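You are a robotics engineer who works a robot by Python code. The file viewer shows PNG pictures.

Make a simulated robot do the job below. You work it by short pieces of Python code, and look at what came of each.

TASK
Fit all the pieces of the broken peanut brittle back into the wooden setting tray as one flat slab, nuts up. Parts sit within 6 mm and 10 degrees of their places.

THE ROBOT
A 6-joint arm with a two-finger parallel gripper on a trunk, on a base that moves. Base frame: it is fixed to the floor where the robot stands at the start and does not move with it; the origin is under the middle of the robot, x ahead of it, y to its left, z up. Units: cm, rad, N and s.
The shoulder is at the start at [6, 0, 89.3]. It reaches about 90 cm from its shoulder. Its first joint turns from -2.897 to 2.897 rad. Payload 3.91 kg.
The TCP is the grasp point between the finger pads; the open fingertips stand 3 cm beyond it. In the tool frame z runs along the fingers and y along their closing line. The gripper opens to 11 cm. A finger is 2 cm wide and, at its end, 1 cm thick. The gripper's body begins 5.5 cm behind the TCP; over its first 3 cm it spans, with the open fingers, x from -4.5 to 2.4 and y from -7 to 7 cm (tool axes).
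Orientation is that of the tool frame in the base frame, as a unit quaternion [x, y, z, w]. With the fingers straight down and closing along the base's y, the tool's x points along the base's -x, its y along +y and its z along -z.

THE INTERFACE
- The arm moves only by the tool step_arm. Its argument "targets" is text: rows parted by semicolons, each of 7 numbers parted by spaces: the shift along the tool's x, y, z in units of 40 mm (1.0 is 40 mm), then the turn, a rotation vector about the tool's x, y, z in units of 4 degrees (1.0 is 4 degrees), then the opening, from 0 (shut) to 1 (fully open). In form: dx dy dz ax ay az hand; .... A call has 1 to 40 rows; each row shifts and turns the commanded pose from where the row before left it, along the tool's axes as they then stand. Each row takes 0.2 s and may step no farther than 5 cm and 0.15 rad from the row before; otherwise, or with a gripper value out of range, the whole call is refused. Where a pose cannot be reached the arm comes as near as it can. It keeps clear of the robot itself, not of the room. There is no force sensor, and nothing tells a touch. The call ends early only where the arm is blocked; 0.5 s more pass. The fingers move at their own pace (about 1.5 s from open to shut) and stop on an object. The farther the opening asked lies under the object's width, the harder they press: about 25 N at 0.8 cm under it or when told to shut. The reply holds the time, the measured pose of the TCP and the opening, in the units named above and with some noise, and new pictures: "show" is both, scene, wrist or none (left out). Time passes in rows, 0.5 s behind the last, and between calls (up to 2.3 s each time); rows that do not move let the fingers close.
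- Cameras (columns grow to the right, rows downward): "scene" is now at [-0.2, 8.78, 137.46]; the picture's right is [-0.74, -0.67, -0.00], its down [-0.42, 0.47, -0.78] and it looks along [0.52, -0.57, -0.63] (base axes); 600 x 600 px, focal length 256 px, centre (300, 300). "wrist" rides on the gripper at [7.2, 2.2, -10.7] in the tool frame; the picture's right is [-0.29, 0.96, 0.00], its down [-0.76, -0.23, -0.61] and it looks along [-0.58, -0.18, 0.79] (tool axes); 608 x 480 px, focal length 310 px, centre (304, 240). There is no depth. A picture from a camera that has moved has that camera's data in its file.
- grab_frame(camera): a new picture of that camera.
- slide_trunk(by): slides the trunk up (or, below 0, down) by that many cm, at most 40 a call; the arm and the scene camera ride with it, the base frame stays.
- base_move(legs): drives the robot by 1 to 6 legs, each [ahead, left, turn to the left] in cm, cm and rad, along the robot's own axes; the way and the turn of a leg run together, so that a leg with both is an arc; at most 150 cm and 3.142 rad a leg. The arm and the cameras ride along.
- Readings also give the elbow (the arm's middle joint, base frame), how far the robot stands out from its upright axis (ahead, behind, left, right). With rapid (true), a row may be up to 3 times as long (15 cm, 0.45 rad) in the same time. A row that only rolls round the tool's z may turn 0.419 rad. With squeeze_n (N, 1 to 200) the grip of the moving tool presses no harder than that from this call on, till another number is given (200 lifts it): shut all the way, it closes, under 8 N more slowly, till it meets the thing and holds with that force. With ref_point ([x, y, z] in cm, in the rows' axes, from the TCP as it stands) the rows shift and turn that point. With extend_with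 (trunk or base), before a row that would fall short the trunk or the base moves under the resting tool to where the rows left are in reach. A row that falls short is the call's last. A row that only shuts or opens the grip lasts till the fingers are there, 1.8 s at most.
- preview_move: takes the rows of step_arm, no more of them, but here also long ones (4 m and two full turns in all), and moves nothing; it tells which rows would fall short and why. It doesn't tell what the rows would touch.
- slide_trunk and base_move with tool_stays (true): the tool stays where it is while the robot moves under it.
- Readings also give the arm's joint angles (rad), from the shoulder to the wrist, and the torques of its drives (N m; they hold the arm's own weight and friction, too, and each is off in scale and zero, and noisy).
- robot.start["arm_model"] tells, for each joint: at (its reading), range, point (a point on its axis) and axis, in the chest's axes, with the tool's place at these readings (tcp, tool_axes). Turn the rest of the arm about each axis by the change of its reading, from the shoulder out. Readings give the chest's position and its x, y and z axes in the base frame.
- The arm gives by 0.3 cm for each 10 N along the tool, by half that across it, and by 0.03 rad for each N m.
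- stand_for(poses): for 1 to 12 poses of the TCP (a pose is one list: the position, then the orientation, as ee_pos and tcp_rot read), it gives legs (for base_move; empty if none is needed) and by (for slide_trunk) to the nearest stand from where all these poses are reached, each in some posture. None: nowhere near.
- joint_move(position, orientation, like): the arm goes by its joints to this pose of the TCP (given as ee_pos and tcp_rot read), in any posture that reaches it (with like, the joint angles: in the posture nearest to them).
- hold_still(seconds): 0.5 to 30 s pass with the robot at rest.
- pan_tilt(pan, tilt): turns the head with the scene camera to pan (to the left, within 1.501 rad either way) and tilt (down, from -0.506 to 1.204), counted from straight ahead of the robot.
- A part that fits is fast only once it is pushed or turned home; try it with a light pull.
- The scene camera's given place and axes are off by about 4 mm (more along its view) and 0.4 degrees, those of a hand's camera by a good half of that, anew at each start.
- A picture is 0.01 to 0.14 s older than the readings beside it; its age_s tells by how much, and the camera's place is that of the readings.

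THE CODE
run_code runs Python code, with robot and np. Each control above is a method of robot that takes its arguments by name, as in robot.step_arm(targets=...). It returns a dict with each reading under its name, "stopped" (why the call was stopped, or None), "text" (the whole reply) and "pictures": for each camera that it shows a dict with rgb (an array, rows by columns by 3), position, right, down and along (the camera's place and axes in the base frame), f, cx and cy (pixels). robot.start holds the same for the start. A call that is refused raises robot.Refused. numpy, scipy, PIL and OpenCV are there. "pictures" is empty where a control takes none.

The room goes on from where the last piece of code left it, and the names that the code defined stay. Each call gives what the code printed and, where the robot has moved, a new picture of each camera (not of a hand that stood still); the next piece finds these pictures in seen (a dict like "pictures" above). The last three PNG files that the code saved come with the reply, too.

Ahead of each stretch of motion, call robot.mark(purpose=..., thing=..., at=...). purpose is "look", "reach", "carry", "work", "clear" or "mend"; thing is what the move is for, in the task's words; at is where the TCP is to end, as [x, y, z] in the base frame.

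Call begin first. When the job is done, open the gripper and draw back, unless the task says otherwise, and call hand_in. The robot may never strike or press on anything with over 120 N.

Request:
begin()

```text
The code runs in /workdir/runs/start0.
time_s: 0.0
ee_pos: [6.32, -49.19, 112.7]
tcp_rot: [-0.001, 1.0, -0.002, -0.001]
finger_gap: 11.01
joint angles: [1.564, 0.578, 0.0, 0.548, 0.0, 2.011, -1.562]
joint torques: [-0.74, -13.0, 2.47, -8.48, 0.08, 0.11, 0.04]
elbow: [6.29, -17.25, 121.74]
trunk travel left (down, up): [-33.3, 25.7]
robot x, y, heading: [-0.04, -0.04, 0.002]
stands out: [29.6, 29.6, 29.6, 56.2]
chest position: [0.05, -0.0, 89.41]
chest axes: [[1.0, 0.0, 0.0003], [0.0, 1.0, 0.0007], [-0.0003, -0.0007, 1.0]]
head pan, tilt: [-0.831, 0.681]
at 0 s; pictures: scene, wrist
```

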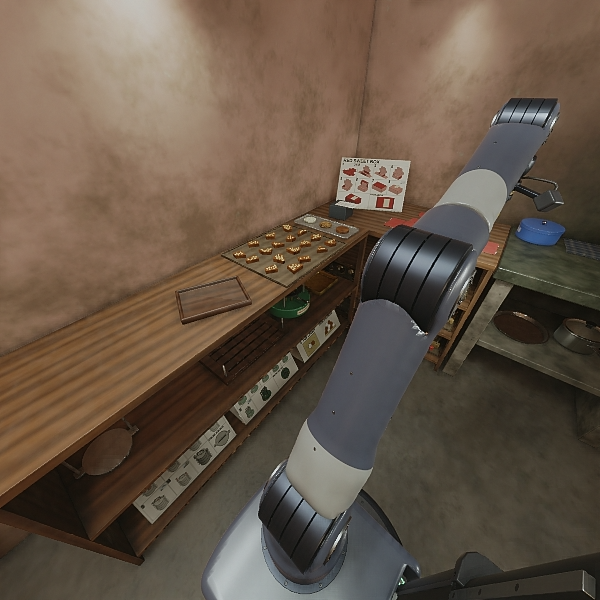

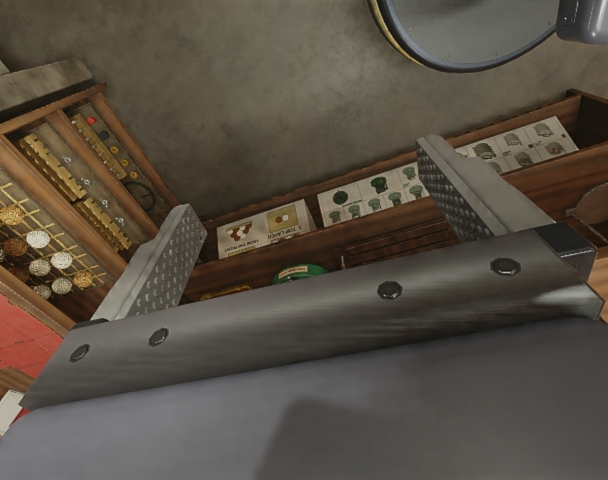

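```python
import numpy as np, pprint
from PIL import Image
s=robot.start
for k,v in s.items():
    if k!='pictures': print(k, ':', v)
for c,p in s['pictures'].items():
    print(c,{k:(v if k!='rgb' else v.shape) for k,v in p.items()})
im=Image.fromarray(s['pictures']['scene']['rgb'])
im.crop((160,180,400,340)).resize((1440,960),Image.BICUBIC).save('a.png')
print([m for m in dir(robot) if not m.startswith('_')])
```

```text
stopped : None
text : time_s: 0.0
ee_pos: [6.32, -49.19, 112.7]
tcp_rot: [-0.001, 1.0, -0.002, -0.001]
finger_gap: 11.01
joint angles: [1.564, 0.578, 0.0, 0.548, 0.0, 2.011, -1.562]
joint torques: [-0.74, -13.0, 2.47, -8.48, 0.08, 0.11, 0.04]
elbow: [6.29, -17.25, 121.74]
trunk travel left (down, up): [-33.3, 25.7]
robot x, y, heading: [-0.04, -0.04, 0.002]
stands out: [29.6, 29.6, 29.6, 56.2]
chest position: [0.05, -0.0, 89.41]
chest axes: [[1.0, 0.0, 0.0003], [0.0, 1.0, 0.0007], [-0.0003, -0.0007, 1.0]]
head pan, tilt: [-0.831, 0.681]
time_s : 0.0
ee_pos : [6.32, -49.19, 112.7]
tcp_rot : [-0.001, 1.0, -0.002, -0.001]
finger_gap : 11.01
joint angles : [1.564, 0.578, 0.0, 0.548, 0.0, 2.011, -1.562]
joint torques : [-0.74, -13.0, 2.47, -8.48, 0.08, 0.11, 0.04]
elbow : [6.29, -17.25, 121.74]
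trunk travel left (down, up) : [-33.3, 25.7]
robot x, y, heading : [-0.04, -0.04, 0.002]
stands out : [29.6, 29.6, 29.6, 56.2]
chest position : [0.05, -0.0, 89.41]
chest axes : [[1.0, 0.0, 0.0003], [0.0, 1.0, 0.0007], [-0.0003, -0.0007, 1.0]]
head pan, tilt : [-0.831, 0.681]
arm_model : {'at': [1.56312, 0.5777, 0.0, 0.54873, -0.00017, 2.00992, -1.56242], 'range': [[-2.86234, 2.86234], [-1.46608, 2.05949], [0.0, 0.0], [0.03491, 2.6529], [-2.86234, 2.86234], [-2.00713, 2.00713], [-3.00197, 3.00197]], 'point': [[6.02, 0.05, -16.55], [6.02, 0.06, 0.01], [6.07, -5.9, 9.17], [6.17, -17.28, 32.16], [6.25, -28.27, 34.08], [6.42, -48.9, 43.92], [6.41, -48.94, 36.92]], 'axis': [[-0.0003, -0.0007, -1.0], [1.0, 0.0077, -0.0003], [0.0, 0.0, 0.0], [1.0, 0.0077, -0.0003], [0.0071, -0.9026, 0.4305], [1.0, 0.0077, -0.0004], [-0.0004, -0.0059, -1.0]], 'slides': [False, False, False, False, False, False, False], 'tcp': [6.41, -49.02, 23.42], 'tool_axes': [[-1.0, 0.0007, 0.0004], [0.0007, 1.0, -0.0059], [-0.0004, -0.0059, -1.0]]}
scene {'position': array([ -0.2 ,   8.78, 137.46]), 'right': array([-7.390e-01, -6.737e-01, -7.000e-04]), 'down': array([-0.4241,  0.466 , -0.7765]), 'along': array([ 0.5234, -0.5736, -0.6301]), 'f': 256.4, 'cx': 300.0, 'cy': 300.0, 'age_s': 0.028, 'rgb': (600, 600, 3)}
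wrist {'position': array([ -0.86, -46.96, 123.21]), 'right': array([ 0.2908,  0.9568, -0.0042]), 'down': array([ 0.7606, -0.2285,  0.6077]), 'along': array([ 0.5805, -0.1799, -0.7941]), 'f': 310.2, 'cx': 304.0, 'cy': 240.0, 'age_s': 0.028, 'rgb': (480, 608, 3)}
['Refused', 'start']
at 0 s; pictures: a.png
```

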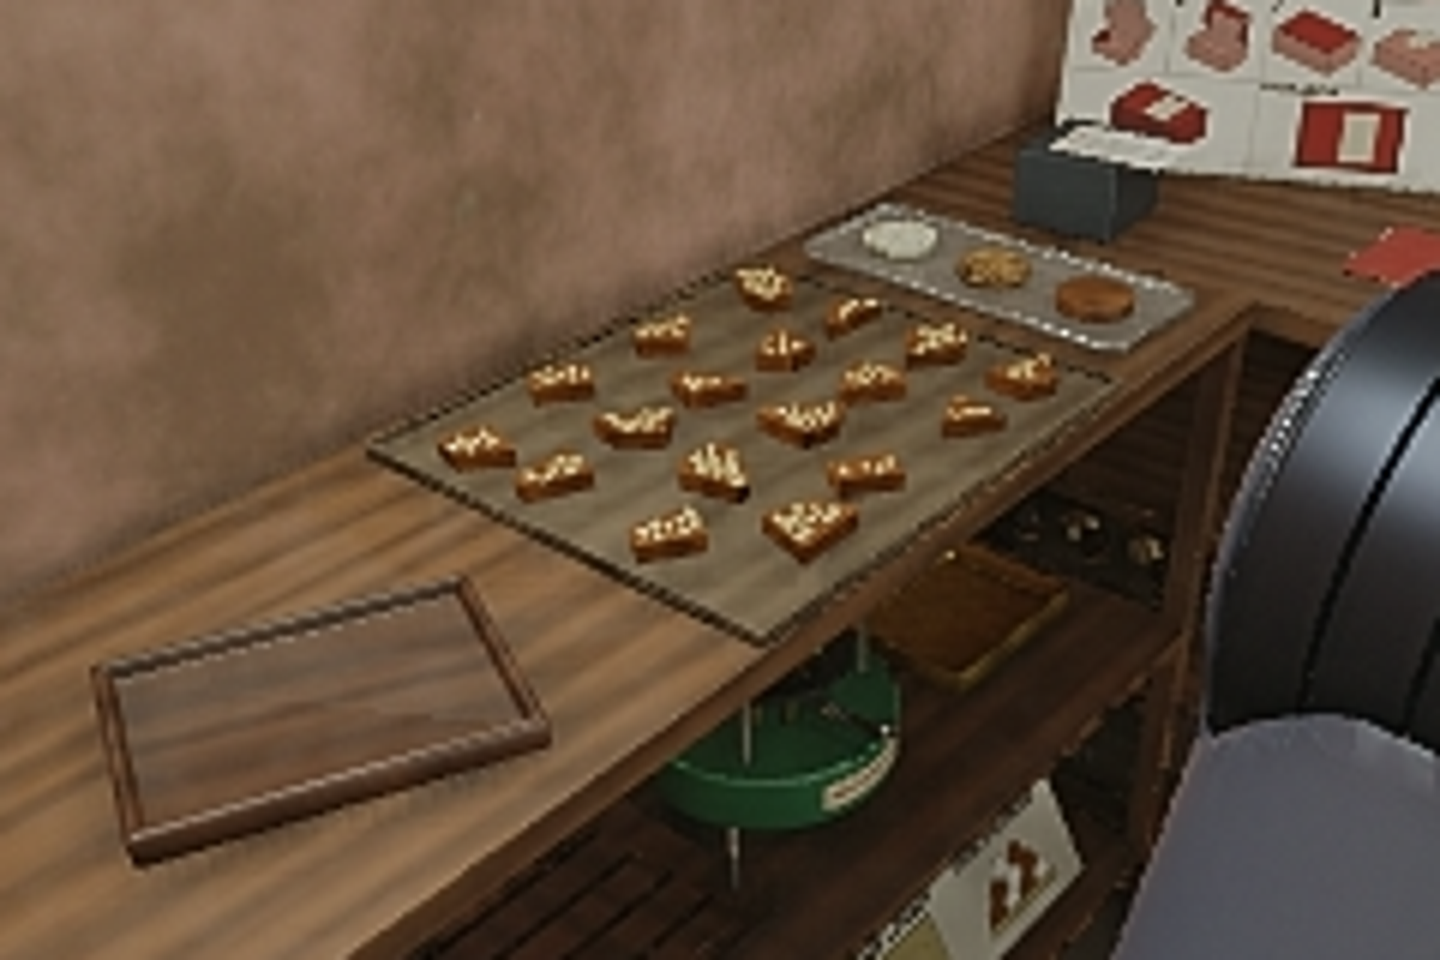

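```python
import cv2
from scipy.spatial.transform import Rotation as Rot
def ray(p,u,v):
    d=np.array(p['along'])+np.array(p['right'])*(u-p['cx'])/p['f']+np.array(p['down'])*(v-p['cy'])/p['f']
    return d
def hit(p,u,v,z):
    d=ray(p,u,v); o=np.array(p['position']); return o+d*(z-o[2])/d[2]
def proj(p,X):
    X=np.asarray(X,float)-np.array(p['position'])
    z=X@np.array(p['along'])
    return np.stack([p['cx']+p['f']*(X@np.array(p['right']))/z, p['cy']+p['f']*(X@np.array(p['down']))/z],-1)
P0=s['pictures']['scene']
im.crop((0,330,300,600)).resize((1200,1080),Image.BICUBIC).save('a.png')
im.crop((300,130,600,430)).resize((1200,1200),Image.BICUBIC).save('b.png')
print('leg',hit(P0,142,562,0), hit(P0,444,372,0))
for z in (80,85,90):
    print(z,[np.round(hit(P0,u,v,z),1) for u,v in [(0,497),(138,398),(285,290),(369,231),(221,255),(0,356)]])
```

```text
leg [52.48284549 39.46939859  0.        ] [  -1.93837906 -124.23549047    0.        ]
80 [array([49.6, 35.6, 80. ]), array([51.2, 10.7, 80. ]), array([ 55.7, -44.1,  80. ]), array([  59.6, -111.3,   80. ]), array([ 95.9, -43.3,  80. ]), array([93. , 31.5, 80. ])]
85 [array([45.3, 33.3, 85. ]), array([46.7, 10.5, 85. ]), array([ 50.8, -39.5,  85. ]), array([  54.4, -100.8,   85. ]), array([ 87.5, -38.8,  85. ]), array([84.9, 29.6, 85. ])]
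90 [array([40.9, 31. , 90. ]), array([42.2, 10.3, 90. ]), array([ 45.9, -34.9,  90. ]), array([ 49.2, -90.4,  90. ]), array([ 79.2, -34.3,  90. ]), array([76.8, 27.6, 90. ])]
at 0 s; pictures: a.png, b.png
```

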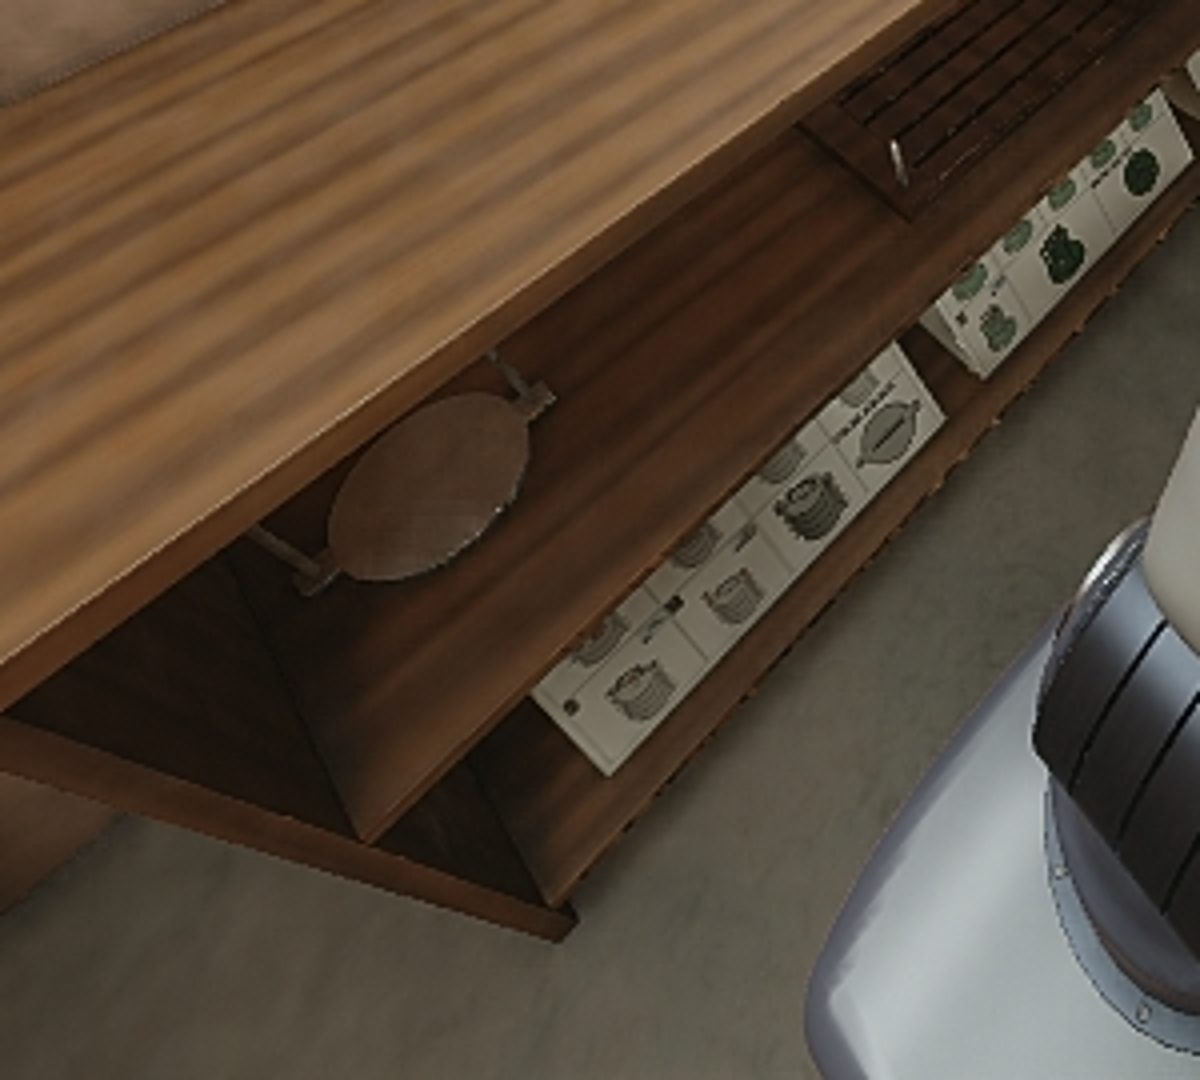

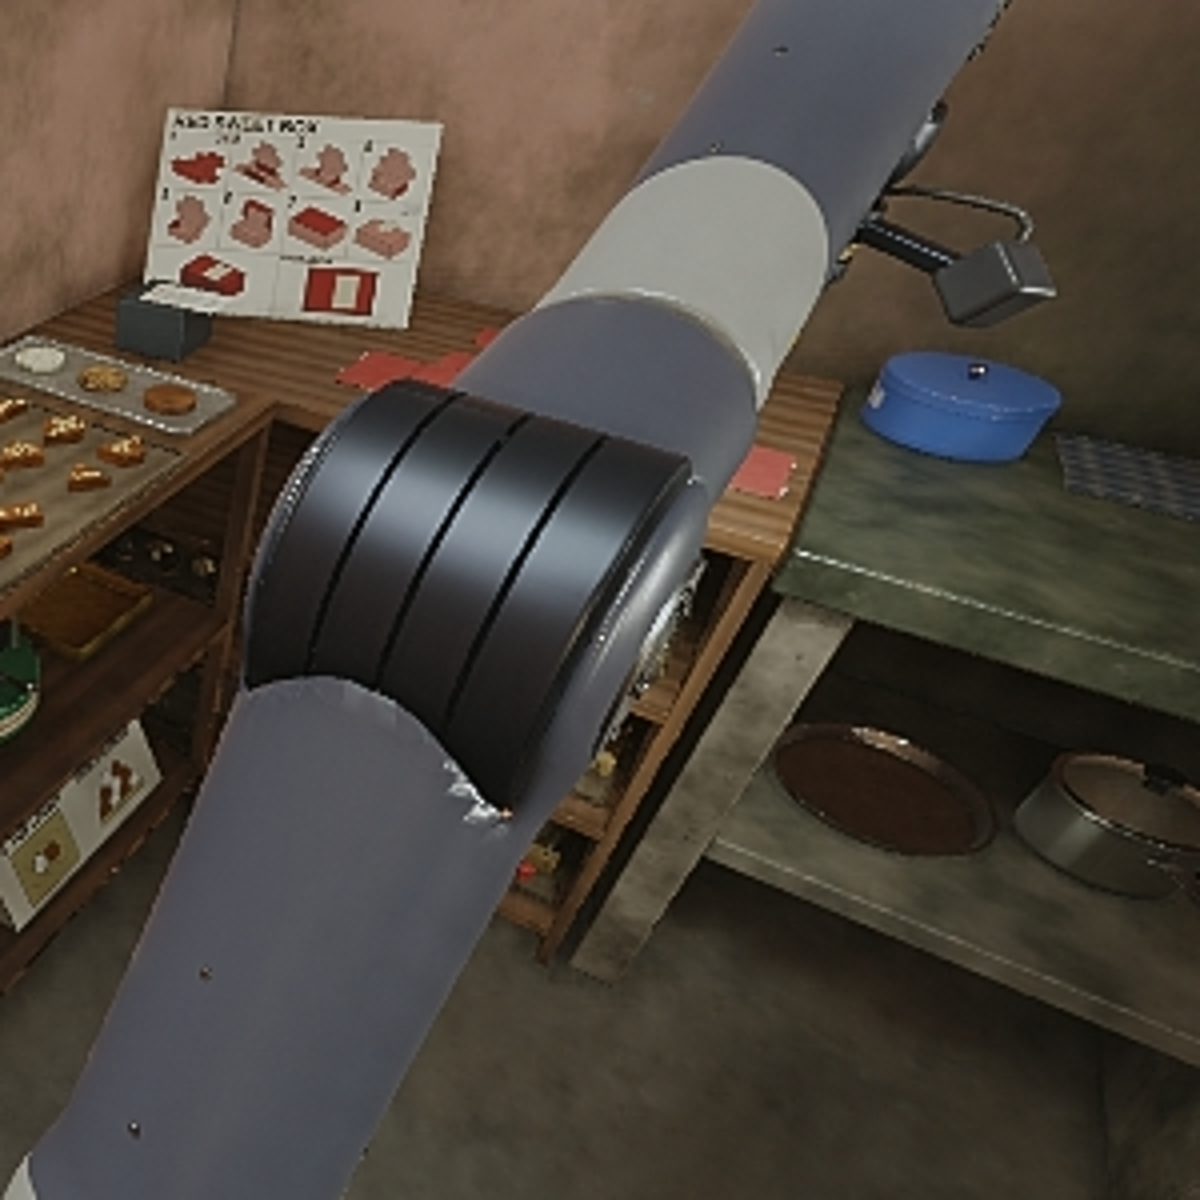

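```python
def ortho(p,x0,x1,y0,y1,z,ppc,interp=cv2.INTER_CUBIC):
    # picture: up = +x, left = +y
    H=int(round((x1-x0)*ppc)); W=int(round((y1-y0)*ppc))
    xs=x1-(np.arange(H)+0.5)/ppc; ys=y1-(np.arange(W)+0.5)/ppc
    X=np.stack([np.repeat(xs[:,None],W,1),np.repeat(ys[None,:],H,0),np.full((H,W),z)],-1)
    uv=proj(p,X).astype(np.float32)
    dep=(X-np.array(p['position']))@np.array(p['along'])
    uv[dep<=0]=-100
    return cv2.remap(p['rgb'],uv[...,0]-0.5,uv[...,1]-0.5,interp)
def grid(img,x0,x1,y0,y1,ppc,step=10):
    img=img.copy()
    for x in np.arange(np.ceil(x0/step)*step,x1,step):
        r=int((x1-x)*ppc); cv2.line(img,(0,r),(12,r),(0,255,255),1); cv2.putText(img,'%g'%x,(14,r+4),0,0.45,(0,255,255),1)
    for y in np.arange(np.ceil(y0/step)*step,y1,step):
        c=int((y1-y)*ppc); cv2.line(img,(c,0),(c,12),(0,255,255),1); cv2.putText(img,'%g'%y,(c-10,26),0,0.45,(0,255,255),1)
    return img
def save(img,n): Image.fromarray(img).save(n)
o=ortho(P0,40,115,-135,10,78,9); save(grid(o,40,115,-135,10,9),'a.png')
print([np.round(hit(P0,u,v,78),1) for u,v in [(369,231),(495,270),(500,268),(600,300)]])
print([np.round(hit(P0,u,v,0),1) for u,v in [(436,370),(444,372),(455,375)]])
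```

```text
[array([  61.7, -115.5,   78. ]), array([   1. , -116.9,   78. ]), array([  -0.2, -120.1,   78. ]), array([ -32.4, -119.6,   78. ])]
[array([   2.4, -122.4,    0. ]), array([  -1.9, -124.2,    0. ]), array([  -7.8, -126.6,    0. ])]
at 0 s; pictures: a.png
```

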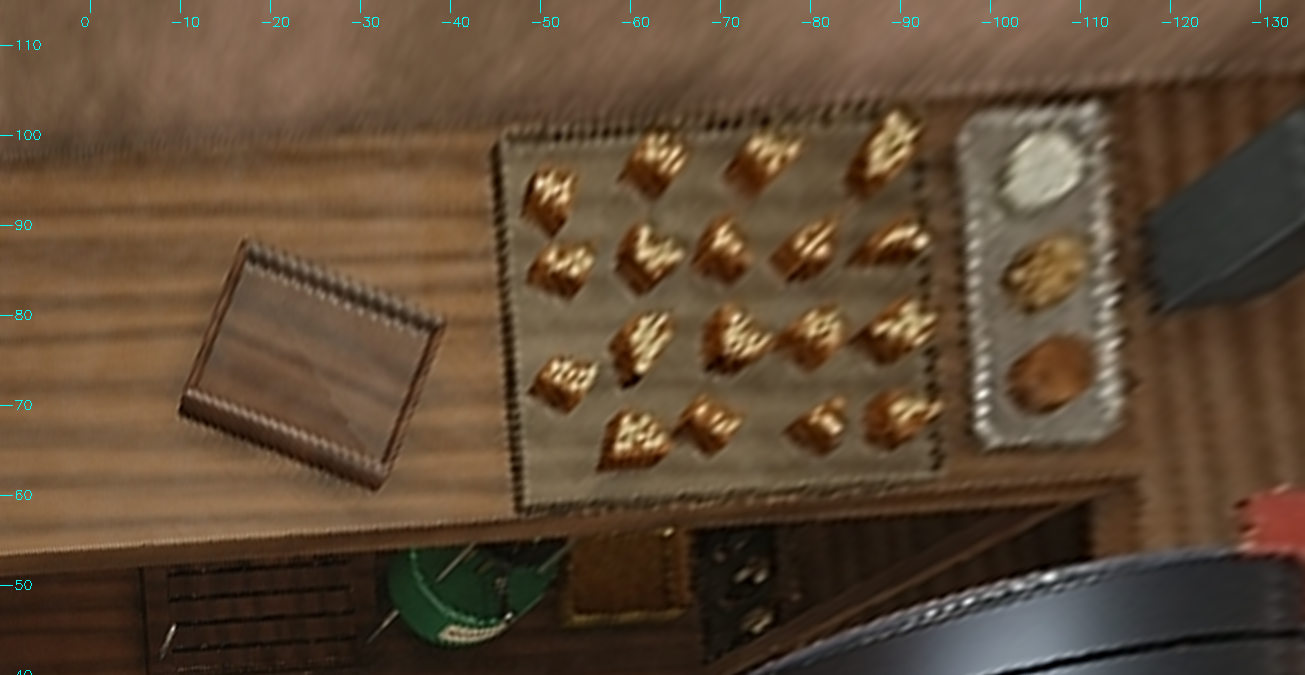

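```python
W0=s['pictures']['wrist']
Image.fromarray(W0['rgb']).crop((0,40,260,440)).resize((910,1400),Image.BICUBIC).save('a.png')
rows=[]
for z in (76,80):
    a=ortho(P0,-20,70,-150,-90,z,8); b=ortho(W0,-20,70,-150,-90,z,8)
    rows.append(np.hstack([grid(a,-20,70,-150,-90,8),grid(b,-20,70,-150,-90,8)]))
save(np.vstack(rows),'b.png')
```

```text
at 0 s; pictures: a.png, b.png
```

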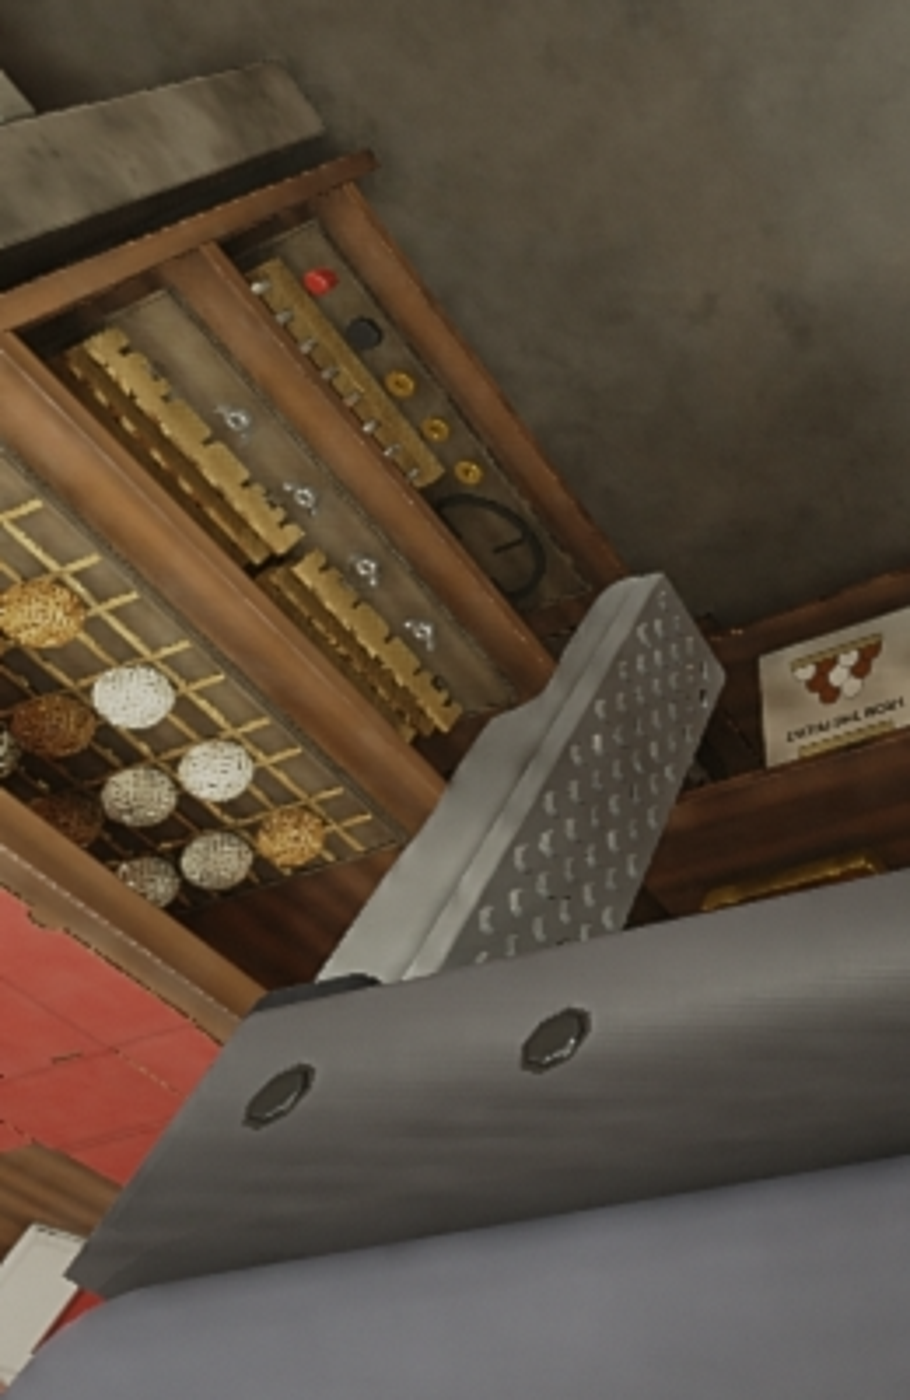

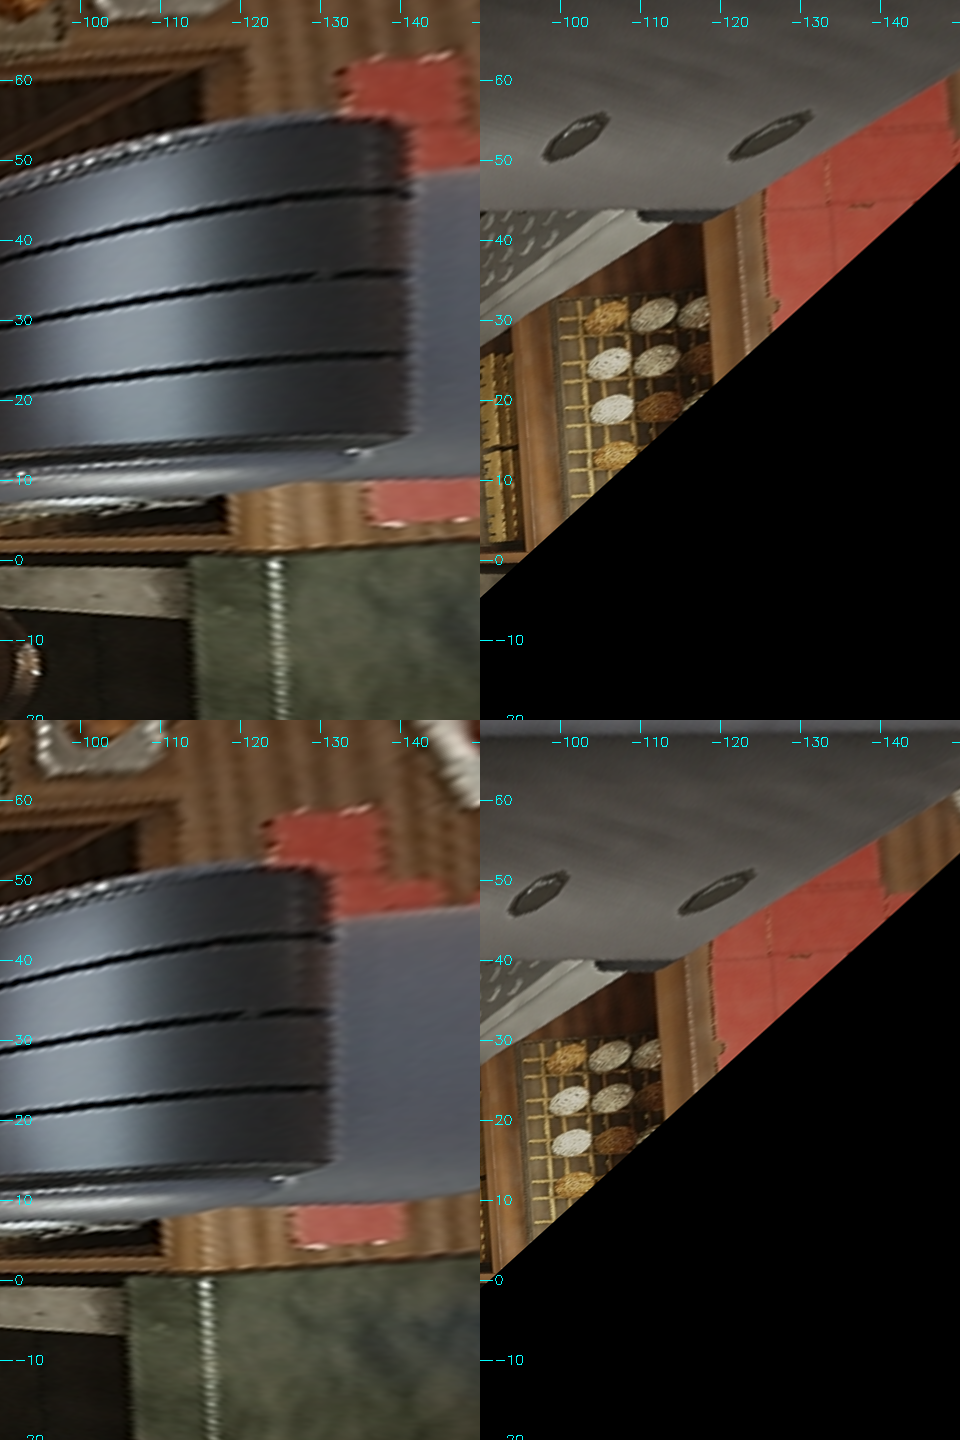

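```python
robot.mark(purpose="look", thing="brittle pieces and setting tray", at=[6.3,-49.2,112.7])
r=robot.pan_tilt(pan=-0.05,tilt=0.75)
P1=r['pictures']['scene']
robot.mark(purpose="reach", thing="brittle pieces", at=[29,-94,112.7])
r=robot.base_move(legs=[[21,-45,0.066]])
print(r['text'])
P2=r['pictures']['scene']
```

```text
time_s: 4.8
ee_pos: [31.68, -94.19, 112.66]
tcp_rot: [-0.03, 1.0, -0.001, 0.001]
finger_gap: 11.01
joint angles: [1.564, 0.578, 0.0, 0.548, 0.0, 2.011, -1.562]
joint torques: [-0.01, -13.06, 2.24, -8.62, 0.02, 0.11, 0.0]
elbow: [29.62, -62.54, 121.51]
trunk travel left (down, up): [-33.3, 25.7]
robot x, y, heading: [22.37, -45.75, 0.067]
stands out: [29.6, 29.6, 29.6, 56.2]
chest position: [22.27, -45.6, 89.36]
chest axes: [[0.9979, 0.0642, 0.0003], [-0.0642, 0.9979, 0.0007], [-0.0002, -0.0007, 1.0]]
head pan, tilt: [-0.052, 0.75]
at 5 s; pictures: scene, wrist
```

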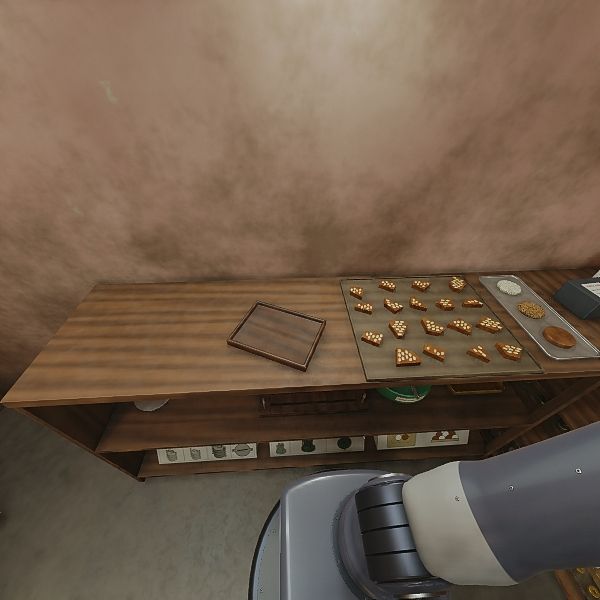

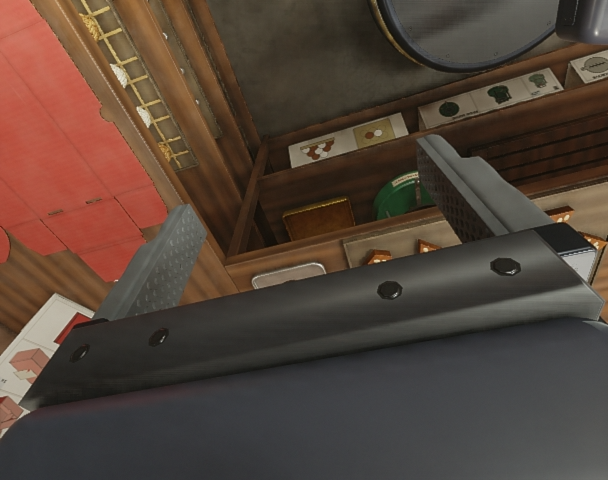

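```python
W2=seen['wrist']
def tri(obs):
    A=np.zeros((3,3));b=np.zeros(3)
    for p,u,v in obs:
        d=ray(p,u,v);d/=np.linalg.norm(d);M=np.eye(3)-np.outer(d,d);A+=M;b+=M@np.array(p['position'])
    X=np.linalg.solve(A,b)
    return X,[np.round(proj(p,X)-[u,v],1) for p,u,v in obs]
print(tri([(P0,287,286.5),(P2,367,381)]))
print(tri([(P0,221.3,255.2),(P2,340.5,280)]))
print(tri([(P0,346,243),(P2,542,373),(W2,343,240)]))
Image.fromarray(P2['rgb']).crop((215,260,555,400)).resize((1700,700),Image.BICUBIC).save('a.png')
rows=[]
for p in (P0,P1,P2):
    rows.append(grid(ortho(p,52,108,-105,-5,76,9),52,108,-105,-5,9))
save(np.vstack(rows),'b.png')
```

```text
(array([ 56.50179971, -46.50296299,  79.77798759]), [array([0.9, 0.3]), array([-0.9, -1.3])])
(array([ 97.38953861, -44.47926419,  78.66358684]), [array([0.5, 0.4]), array([-0.3, -0.7])])
(array([ 60.84092656, -93.48720994,  77.93334795]), [array([1.7, 2.3]), array([ 0.7, -2.9]), array([2.3, 3.3])])
at 5 s; pictures: a.png, b.png
```

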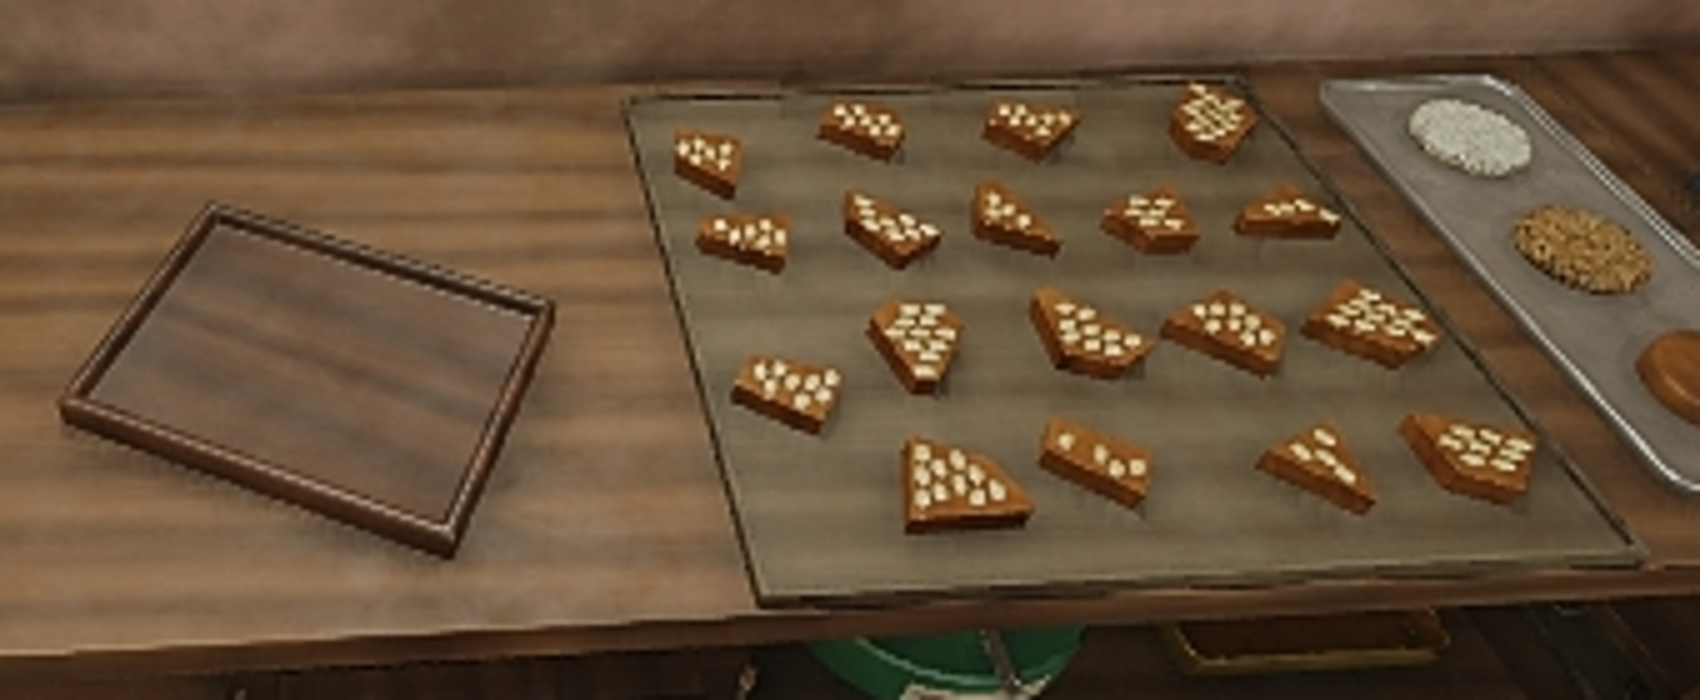

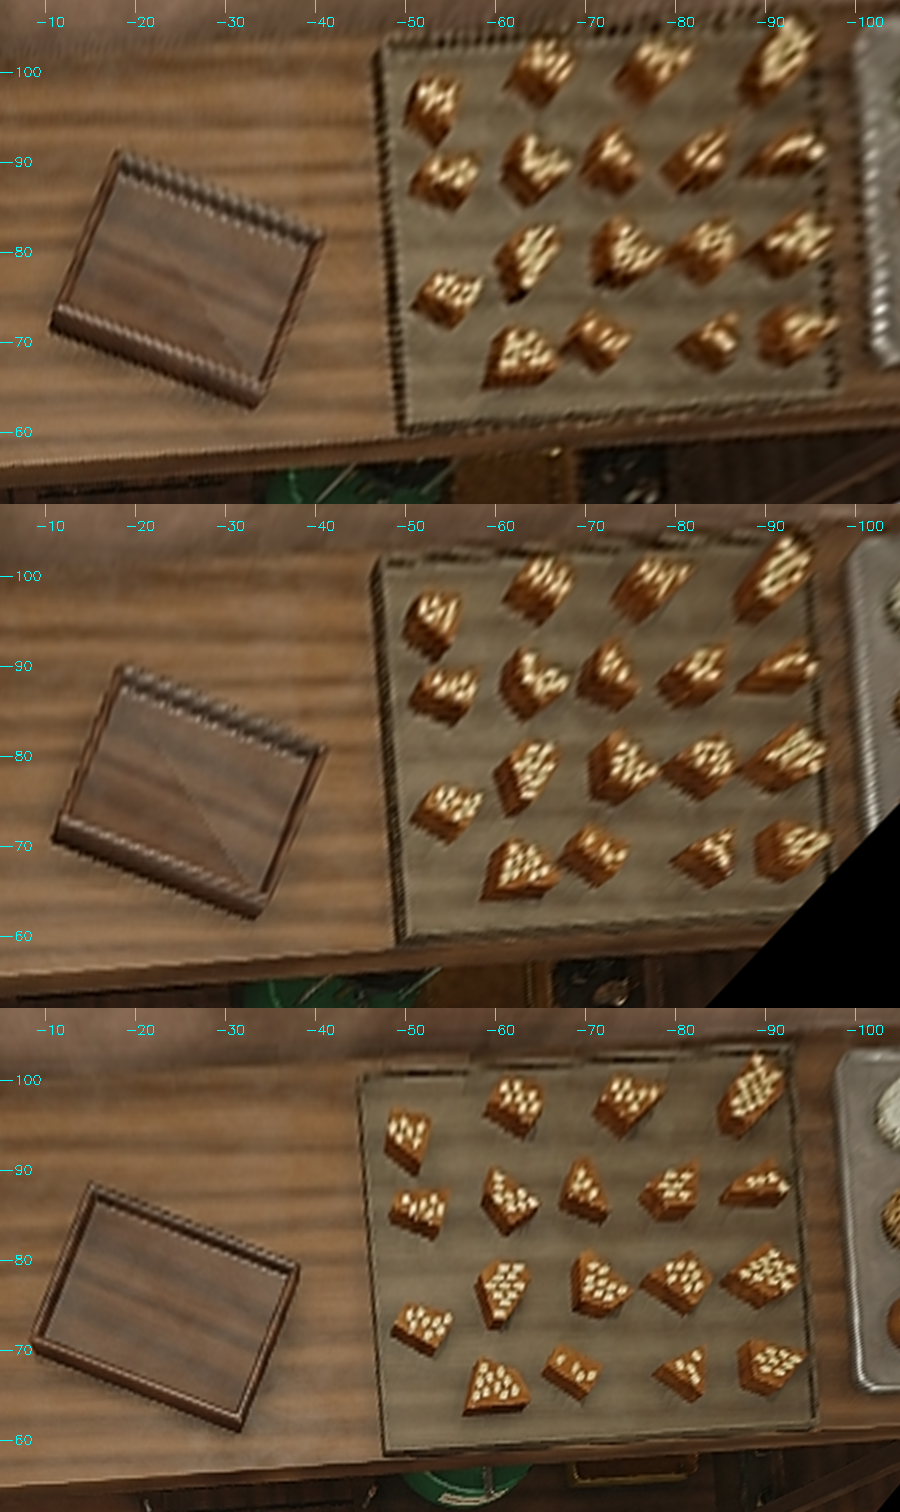

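```python
for u,v in [(2,402),(215,390.7),(367,384),(555,374)]:
    print(np.round(hit(P2,u,v,78.5),1))
print('floor',[np.round(hit(P2,u,v,0),1) for u,v in [(143,482)]], np.round(hit(W2,268,136,0),1))
print('far piece',hit(P2,457.5,283,80.3),'wall',hit(P2,300,278,78.5),hit(P2,470,272,78.5))
q=[0,1,0,0]
try:
    print(robot.stand_for(poses=[[95.5,-86.5,82.5]+q,[95.5,-86.5,88]+q,[82,-16,82.5]+q,[82,-16,88]+q,[64,-59,82.5]+q])['text'])
except Exception as e: print(e)
```

```text
[50.5 39.5 78.5]
[53.9 -9.7 78.5]
[ 56.1 -46.9  78.5]
[ 59.4 -95.2  78.5]
floor [array([51.1, 39.5,  0. ])] [  62.6 -116.8    0. ]
far piece [ 93.69727804 -84.71934604  80.3       ] wall [ 98.20606436 -29.80054045  78.5       ] [102.57942916 -94.03230223  78.5       ]
legs: None
by: None
at 5 s; pictures: scene, wrist
```

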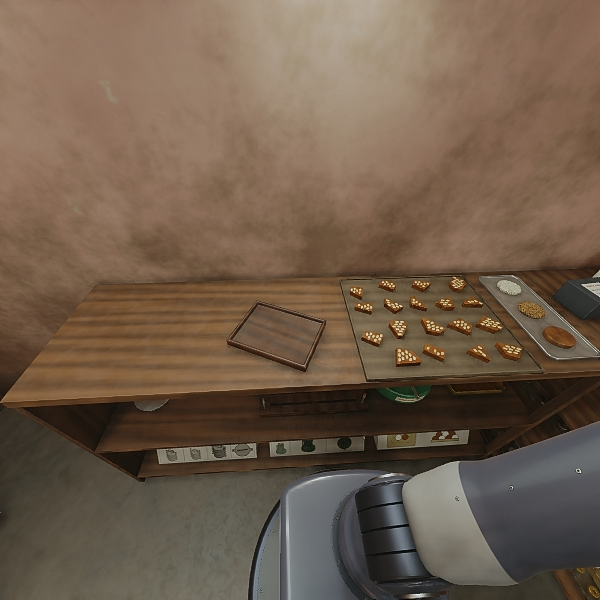

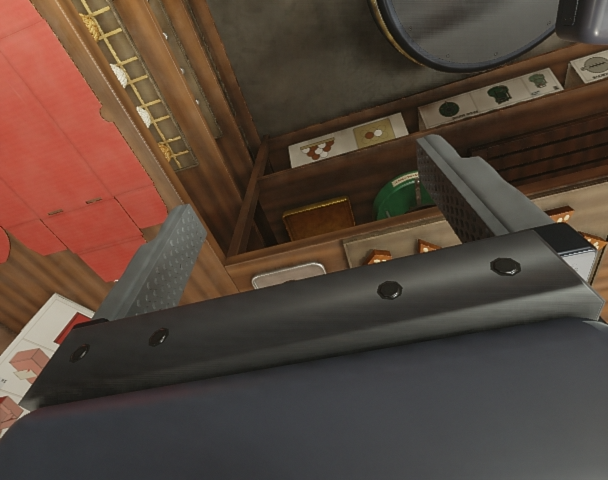

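```python
AM=robot.start['arm_model']
def fk(q,chest_p,chest_R):
    R=np.eye(3);t=np.zeros(3)
    for i in range(7):
        a=np.array(AM['axis'][i],float)
        if np.linalg.norm(a)<0.5: continue
        a/=np.linalg.norm(a); p=np.array(AM['point'][i])
        Ri=Rot.from_rotvec(a*(q[i]-AM['at'][i])).as_matrix()
        t=t+R@(p-Ri@p); R=R@Ri
    tp=R@np.array(AM['tcp'])+t
    tR=R@np.array(AM['tool_axes']).T
    return chest_p+chest_R@tp, chest_R@tR
print(fk(r['joint angles'],np.array(r['chest position']),np.array(r['chest axes']).T), r['ee_pos'])
from scipy.optimize import least_squares
IDX=[0,1,3,4,5,6]
def ik(p,R,chest_p,chest_R,q0):
    lo=np.array([AM['range'][i][0] for i in IDX]);hi=np.array([AM['range'][i][1] for i in IDX])
    def f(x):
        q=np.zeros(7);q[IDX]=x
        a,b=fk(q,chest_p,chest_R)
        return np.r_[a-p,20*Rot.from_matrix(b@R.T).as_rotvec()]
    s_=least_squares(f,np.clip(np.array(q0)[IDX],lo+1e-3,hi-1e-3),bounds=(lo,hi))
    q=np.zeros(7);q[IDX]=s_.x
    return q,np.linalg.norm(s_.fun)
def Rdown(yaw): # yaw 0: tool x along base -x, tool y along +y
    return Rot.from_euler('z',yaw).as_matrix()@np.diag([-1.,1,-1])
cR=Rot.from_euler('z',0.066).as_matrix()
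for zc in (89.4,97,102):
  for p in ([93.7,-84.7,82.5],[93.7,-84.7,88],[81,-17.5,82.5],[81,-17.5,88],[63,-59,82.5]):
    q,e=ik(np.array(p),Rdown(0),np.array([25.8,-61,zc]),cR,[0,1,0,1,0,1.5,0]);print(zc,p,np.round(q,2),round(e,2))
q=[0,1,0,0]
print(robot.stand_for(poses=[[93.7,-84.7,82.5]+q,[81,-17.5,82.5]+q,[64,-59,82.5]+q])['text'])
```

```text
(array([ 31.76836827, -94.11608235, 112.7559345 ]), array([[-9.98022190e-01, -6.22752838e-02,  2.82295468e-04],
       [-6.22773348e-02,  9.98029453e-01, -4.55423633e-03],
       [-4.94164586e-05, -4.54850001e-03, -1.00000743e+00]])) [31.68, -94.19, 112.66]
89.4 [93.7, -84.7, 82.5] [ 0.44  1.2   0.    0.36  0.    1.59 -0.37] 0.0
89.4 [93.7, -84.7, 88] [ 0.44  1.2   0.    0.19  0.    1.75 -0.37] 0.0
89.4 [81, -17.5, 82.5] [-0.65  1.14  0.    0.46  0.    1.53  0.72] 0.0
89.4 [81, -17.5, 88] [-0.65  1.13  0.    0.33  0.    1.68  0.72] 0.0
89.4 [63, -59, 82.5] [0.02 0.25 0.   1.96 0.   0.93 0.05] 0.0
97 [93.7, -84.7, 82.5] [ 0.44  1.26  0.    0.47  0.    1.42 -0.37] 0.0
97 [93.7, -84.7, 88] [ 0.44  1.21  0.    0.4   0.    1.53 -0.37] 0.0
97 [81, -17.5, 82.5] [-0.65  1.21  0.    0.56  0.    1.37  0.72] 0.0
97 [81, -17.5, 88] [-0.65  1.16  0.    0.5   0.    1.48  0.72] 0.0
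97 [63, -59, 82.5] [0.02 0.44 0.   2.03 0.   0.67 0.05] 0.0
102 [93.7, -84.7, 82.5] [ 0.44  1.32  0.    0.49  0.    1.33 -0.37] 0.0
102 [93.7, -84.7, 88] [ 0.44  1.25  0.    0.46  0.    1.43 -0.37] 0.0
102 [81, -17.5, 82.5] [-0.65  1.28  0.    0.58  0.    1.28  0.72] 0.0
102 [81, -17.5, 88] [-0.65  1.21  0.    0.56  0.    1.38  0.72] 0.0
102 [63, -59, 82.5] [0.02 0.59 0.   2.05 0.   0.5  0.05] 0.0
legs: None
by: None
at 5 s; pictures: scene, wrist
```

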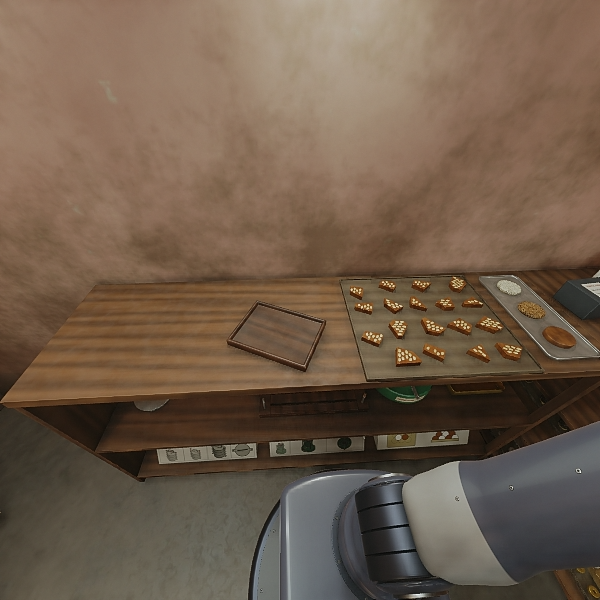

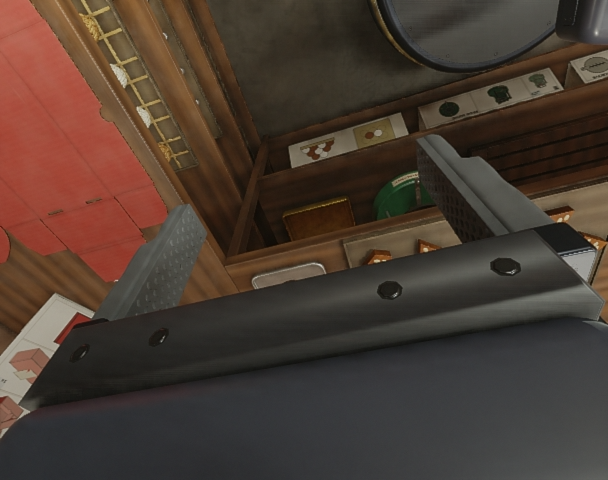

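```python
robot.mark(purpose="reach", thing="brittle pieces", at=[35,-109.5,121.7])
r=robot.base_move(legs=[[2.1,-15.2,0.0]])
P3=r['pictures']['scene']
print(r['text'])
r=robot.slide_trunk(by=9)
print(r['text'])
```

```text
time_s: 6.2
ee_pos: [34.37, -109.17, 112.67]
tcp_rot: [-0.029, 1.0, -0.003, 0.0]
finger_gap: 11.01
joint angles: [1.564, 0.574, 0.0, 0.552, 0.0, 2.011, -1.562]
joint torques: [-0.25, -11.94, 2.42, -8.17, 0.03, 0.05, 0.03]
elbow: [32.4, -77.49, 121.66]
trunk travel left (down, up): [-33.3, 25.7]
robot x, y, heading: [25.13, -60.83, 0.055]
stands out: [29.6, 29.6, 29.6, 56.0]
chest position: [25.41, -60.59, 89.34]
chest axes: [[0.9983, 0.0583, 0.0003], [-0.0583, 0.9983, 0.0001], [-0.0003, -0.0001, 1.0]]
head pan, tilt: [-0.052, 0.75]
time_s: 7.8
ee_pos: [34.48, -109.27, 121.67]
tcp_rot: [-0.029, 1.0, -0.002, 0.0]
finger_gap: 11.01
joint angles: [1.562, 0.578, 0.0, 0.548, 0.0, 2.011, -1.562]
joint torques: [-0.16, -12.66, 2.32, -8.22, -0.05, 0.23, 0.0]
elbow: [32.57, -77.42, 130.33]
trunk travel left (down, up): [-42.3, 16.7]
robot x, y, heading: [25.13, -60.83, 0.055]
stands out: [29.6, 29.6, 29.6, 56.2]
chest position: [25.39, -60.67, 98.34]
chest axes: [[0.9983, 0.0583, 0.0003], [-0.0583, 0.9983, 0.0007], [-0.0002, -0.0007, 1.0]]
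head pan, tilt: [-0.052, 0.75]
at 8 s; pictures: scene, wrist
```

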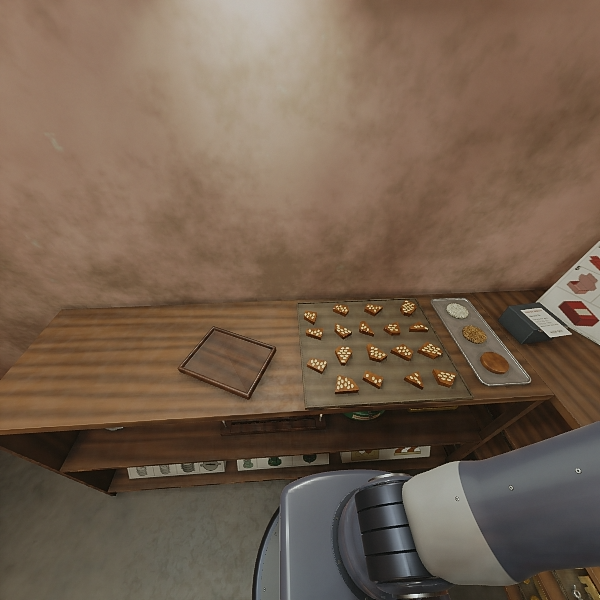

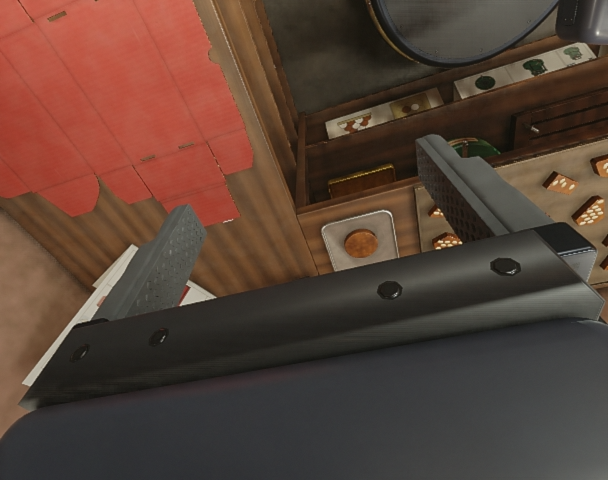

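```python
P4=seen['scene'];W4=seen['wrist']
for i in range(6):
    g=robot.grab_frame(camera='wrist')
    p=g['pictures']['wrist']
    print(p['position'],p['right'],p['along'],g.get('ee_pos'),g.get('tcp_rot'),g.get('joint angles'),g.get('time_s'),p['f'])
print(g['text'])
print([k for k in g])
rows=[]
for p in (P2,P3,P4):
    rows.append(grid(ortho(p,55,103,-100,-5,80,10),55,103,-100,-5,10))
save(np.vstack(rows),'b.png')
```

```text
[  27.25 -107.54  132.31] [ 0.2331  0.9724 -0.0044] [ 0.5917 -0.1453 -0.793 ] None None None None 310.2
[  27.25 -107.54  132.31] [ 0.2331  0.9724 -0.0044] [ 0.5917 -0.1453 -0.793 ] None None None None 310.2
[  27.25 -107.54  132.31] [ 0.2331  0.9724 -0.0044] [ 0.5917 -0.1453 -0.793 ] None None None None 310.2
[  27.25 -107.54  132.31] [ 0.2331  0.9724 -0.0044] [ 0.5917 -0.1453 -0.793 ] None None None None 310.2
[  27.25 -107.54  132.31] [ 0.2331  0.9724 -0.0044] [ 0.5917 -0.1453 -0.793 ] None None None None 310.2
[  27.25 -107.54  132.31] [ 0.2331  0.9724 -0.0044] [ 0.5917 -0.1453 -0.793 ] None None None None 310.2
taken
['stopped', 'text', 'taken', 'pictures']
at 8 s; pictures: b.png
```

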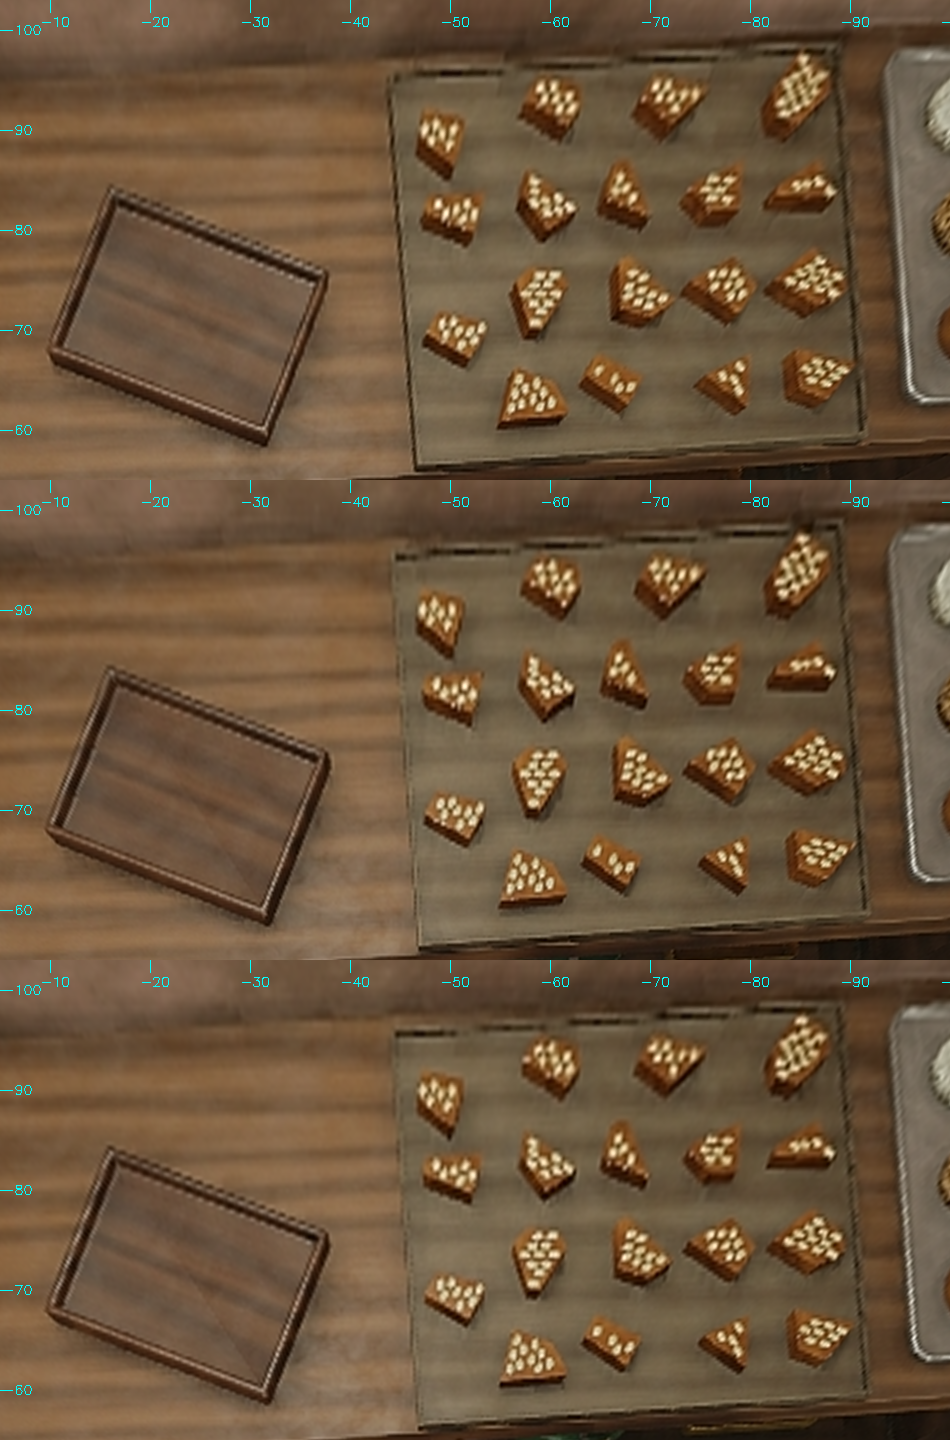

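```python
def camR(p): 
    M=np.stack([p['right'],p['down'],p['along']],1); U,_,Vt=np.linalg.svd(M); return U@Vt
# nominal mount in tool frame
for W,rr in ((W0,robot.start),(W4,r)):
    Rt=Rot.from_quat(rr['tcp_rot']).as_matrix()
    print(Rt.T@(W['position']-np.array(rr['ee_pos'])), np.round(Rt.T@camR(W),4).T.tolist())
def rows_from(poses,p0,R0):
    out=[];p=np.array(p0,float);R=R0.copy()
    for (pp,RR,h) in poses:
        d=R.T@(pp-p); w=Rot.from_matrix(R.T@RR).as_rotvec()
        out.append(' '.join('%.5f'%x for x in list(d/4)+list(np.degrees(w)/4)+[h]))
        p=np.array(pp,float);R=RR
    return '; '.join(out)
p0=np.array(r['ee_pos']);R0=Rot.from_quat(r['tcp_rot']).as_matrix()
poses=[]
for t in np.linspace(0,1,17)[1:]:
    poses.append((p0+(np.array([78.5,-84.5,96.5])-p0)*t,Rdown(0.058+(np.radians(110)-0.058)*t),0.6))
pv=robot.preview_move(targets=rows_from(poses,p0,R0))
print(pv)
```

```text
[  7.19658214   2.20234761 -10.50448811] [[-0.2927, 0.9562, -0.0002], [-0.7589, -0.2324, -0.6083], [-0.5817, -0.1779, 0.7937]]
[  7.11882732   2.10354066 -10.64766708] [[-0.289, 0.9573, 0.0005], [-0.7598, -0.2291, -0.6085], [-0.5824, -0.1762, 0.7936]]
{'stopped': None, 'text': 'every row is in reach', 'every row is in reach': '', 'pictures': {}}
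at 8 s; pictures: scene, wrist
```

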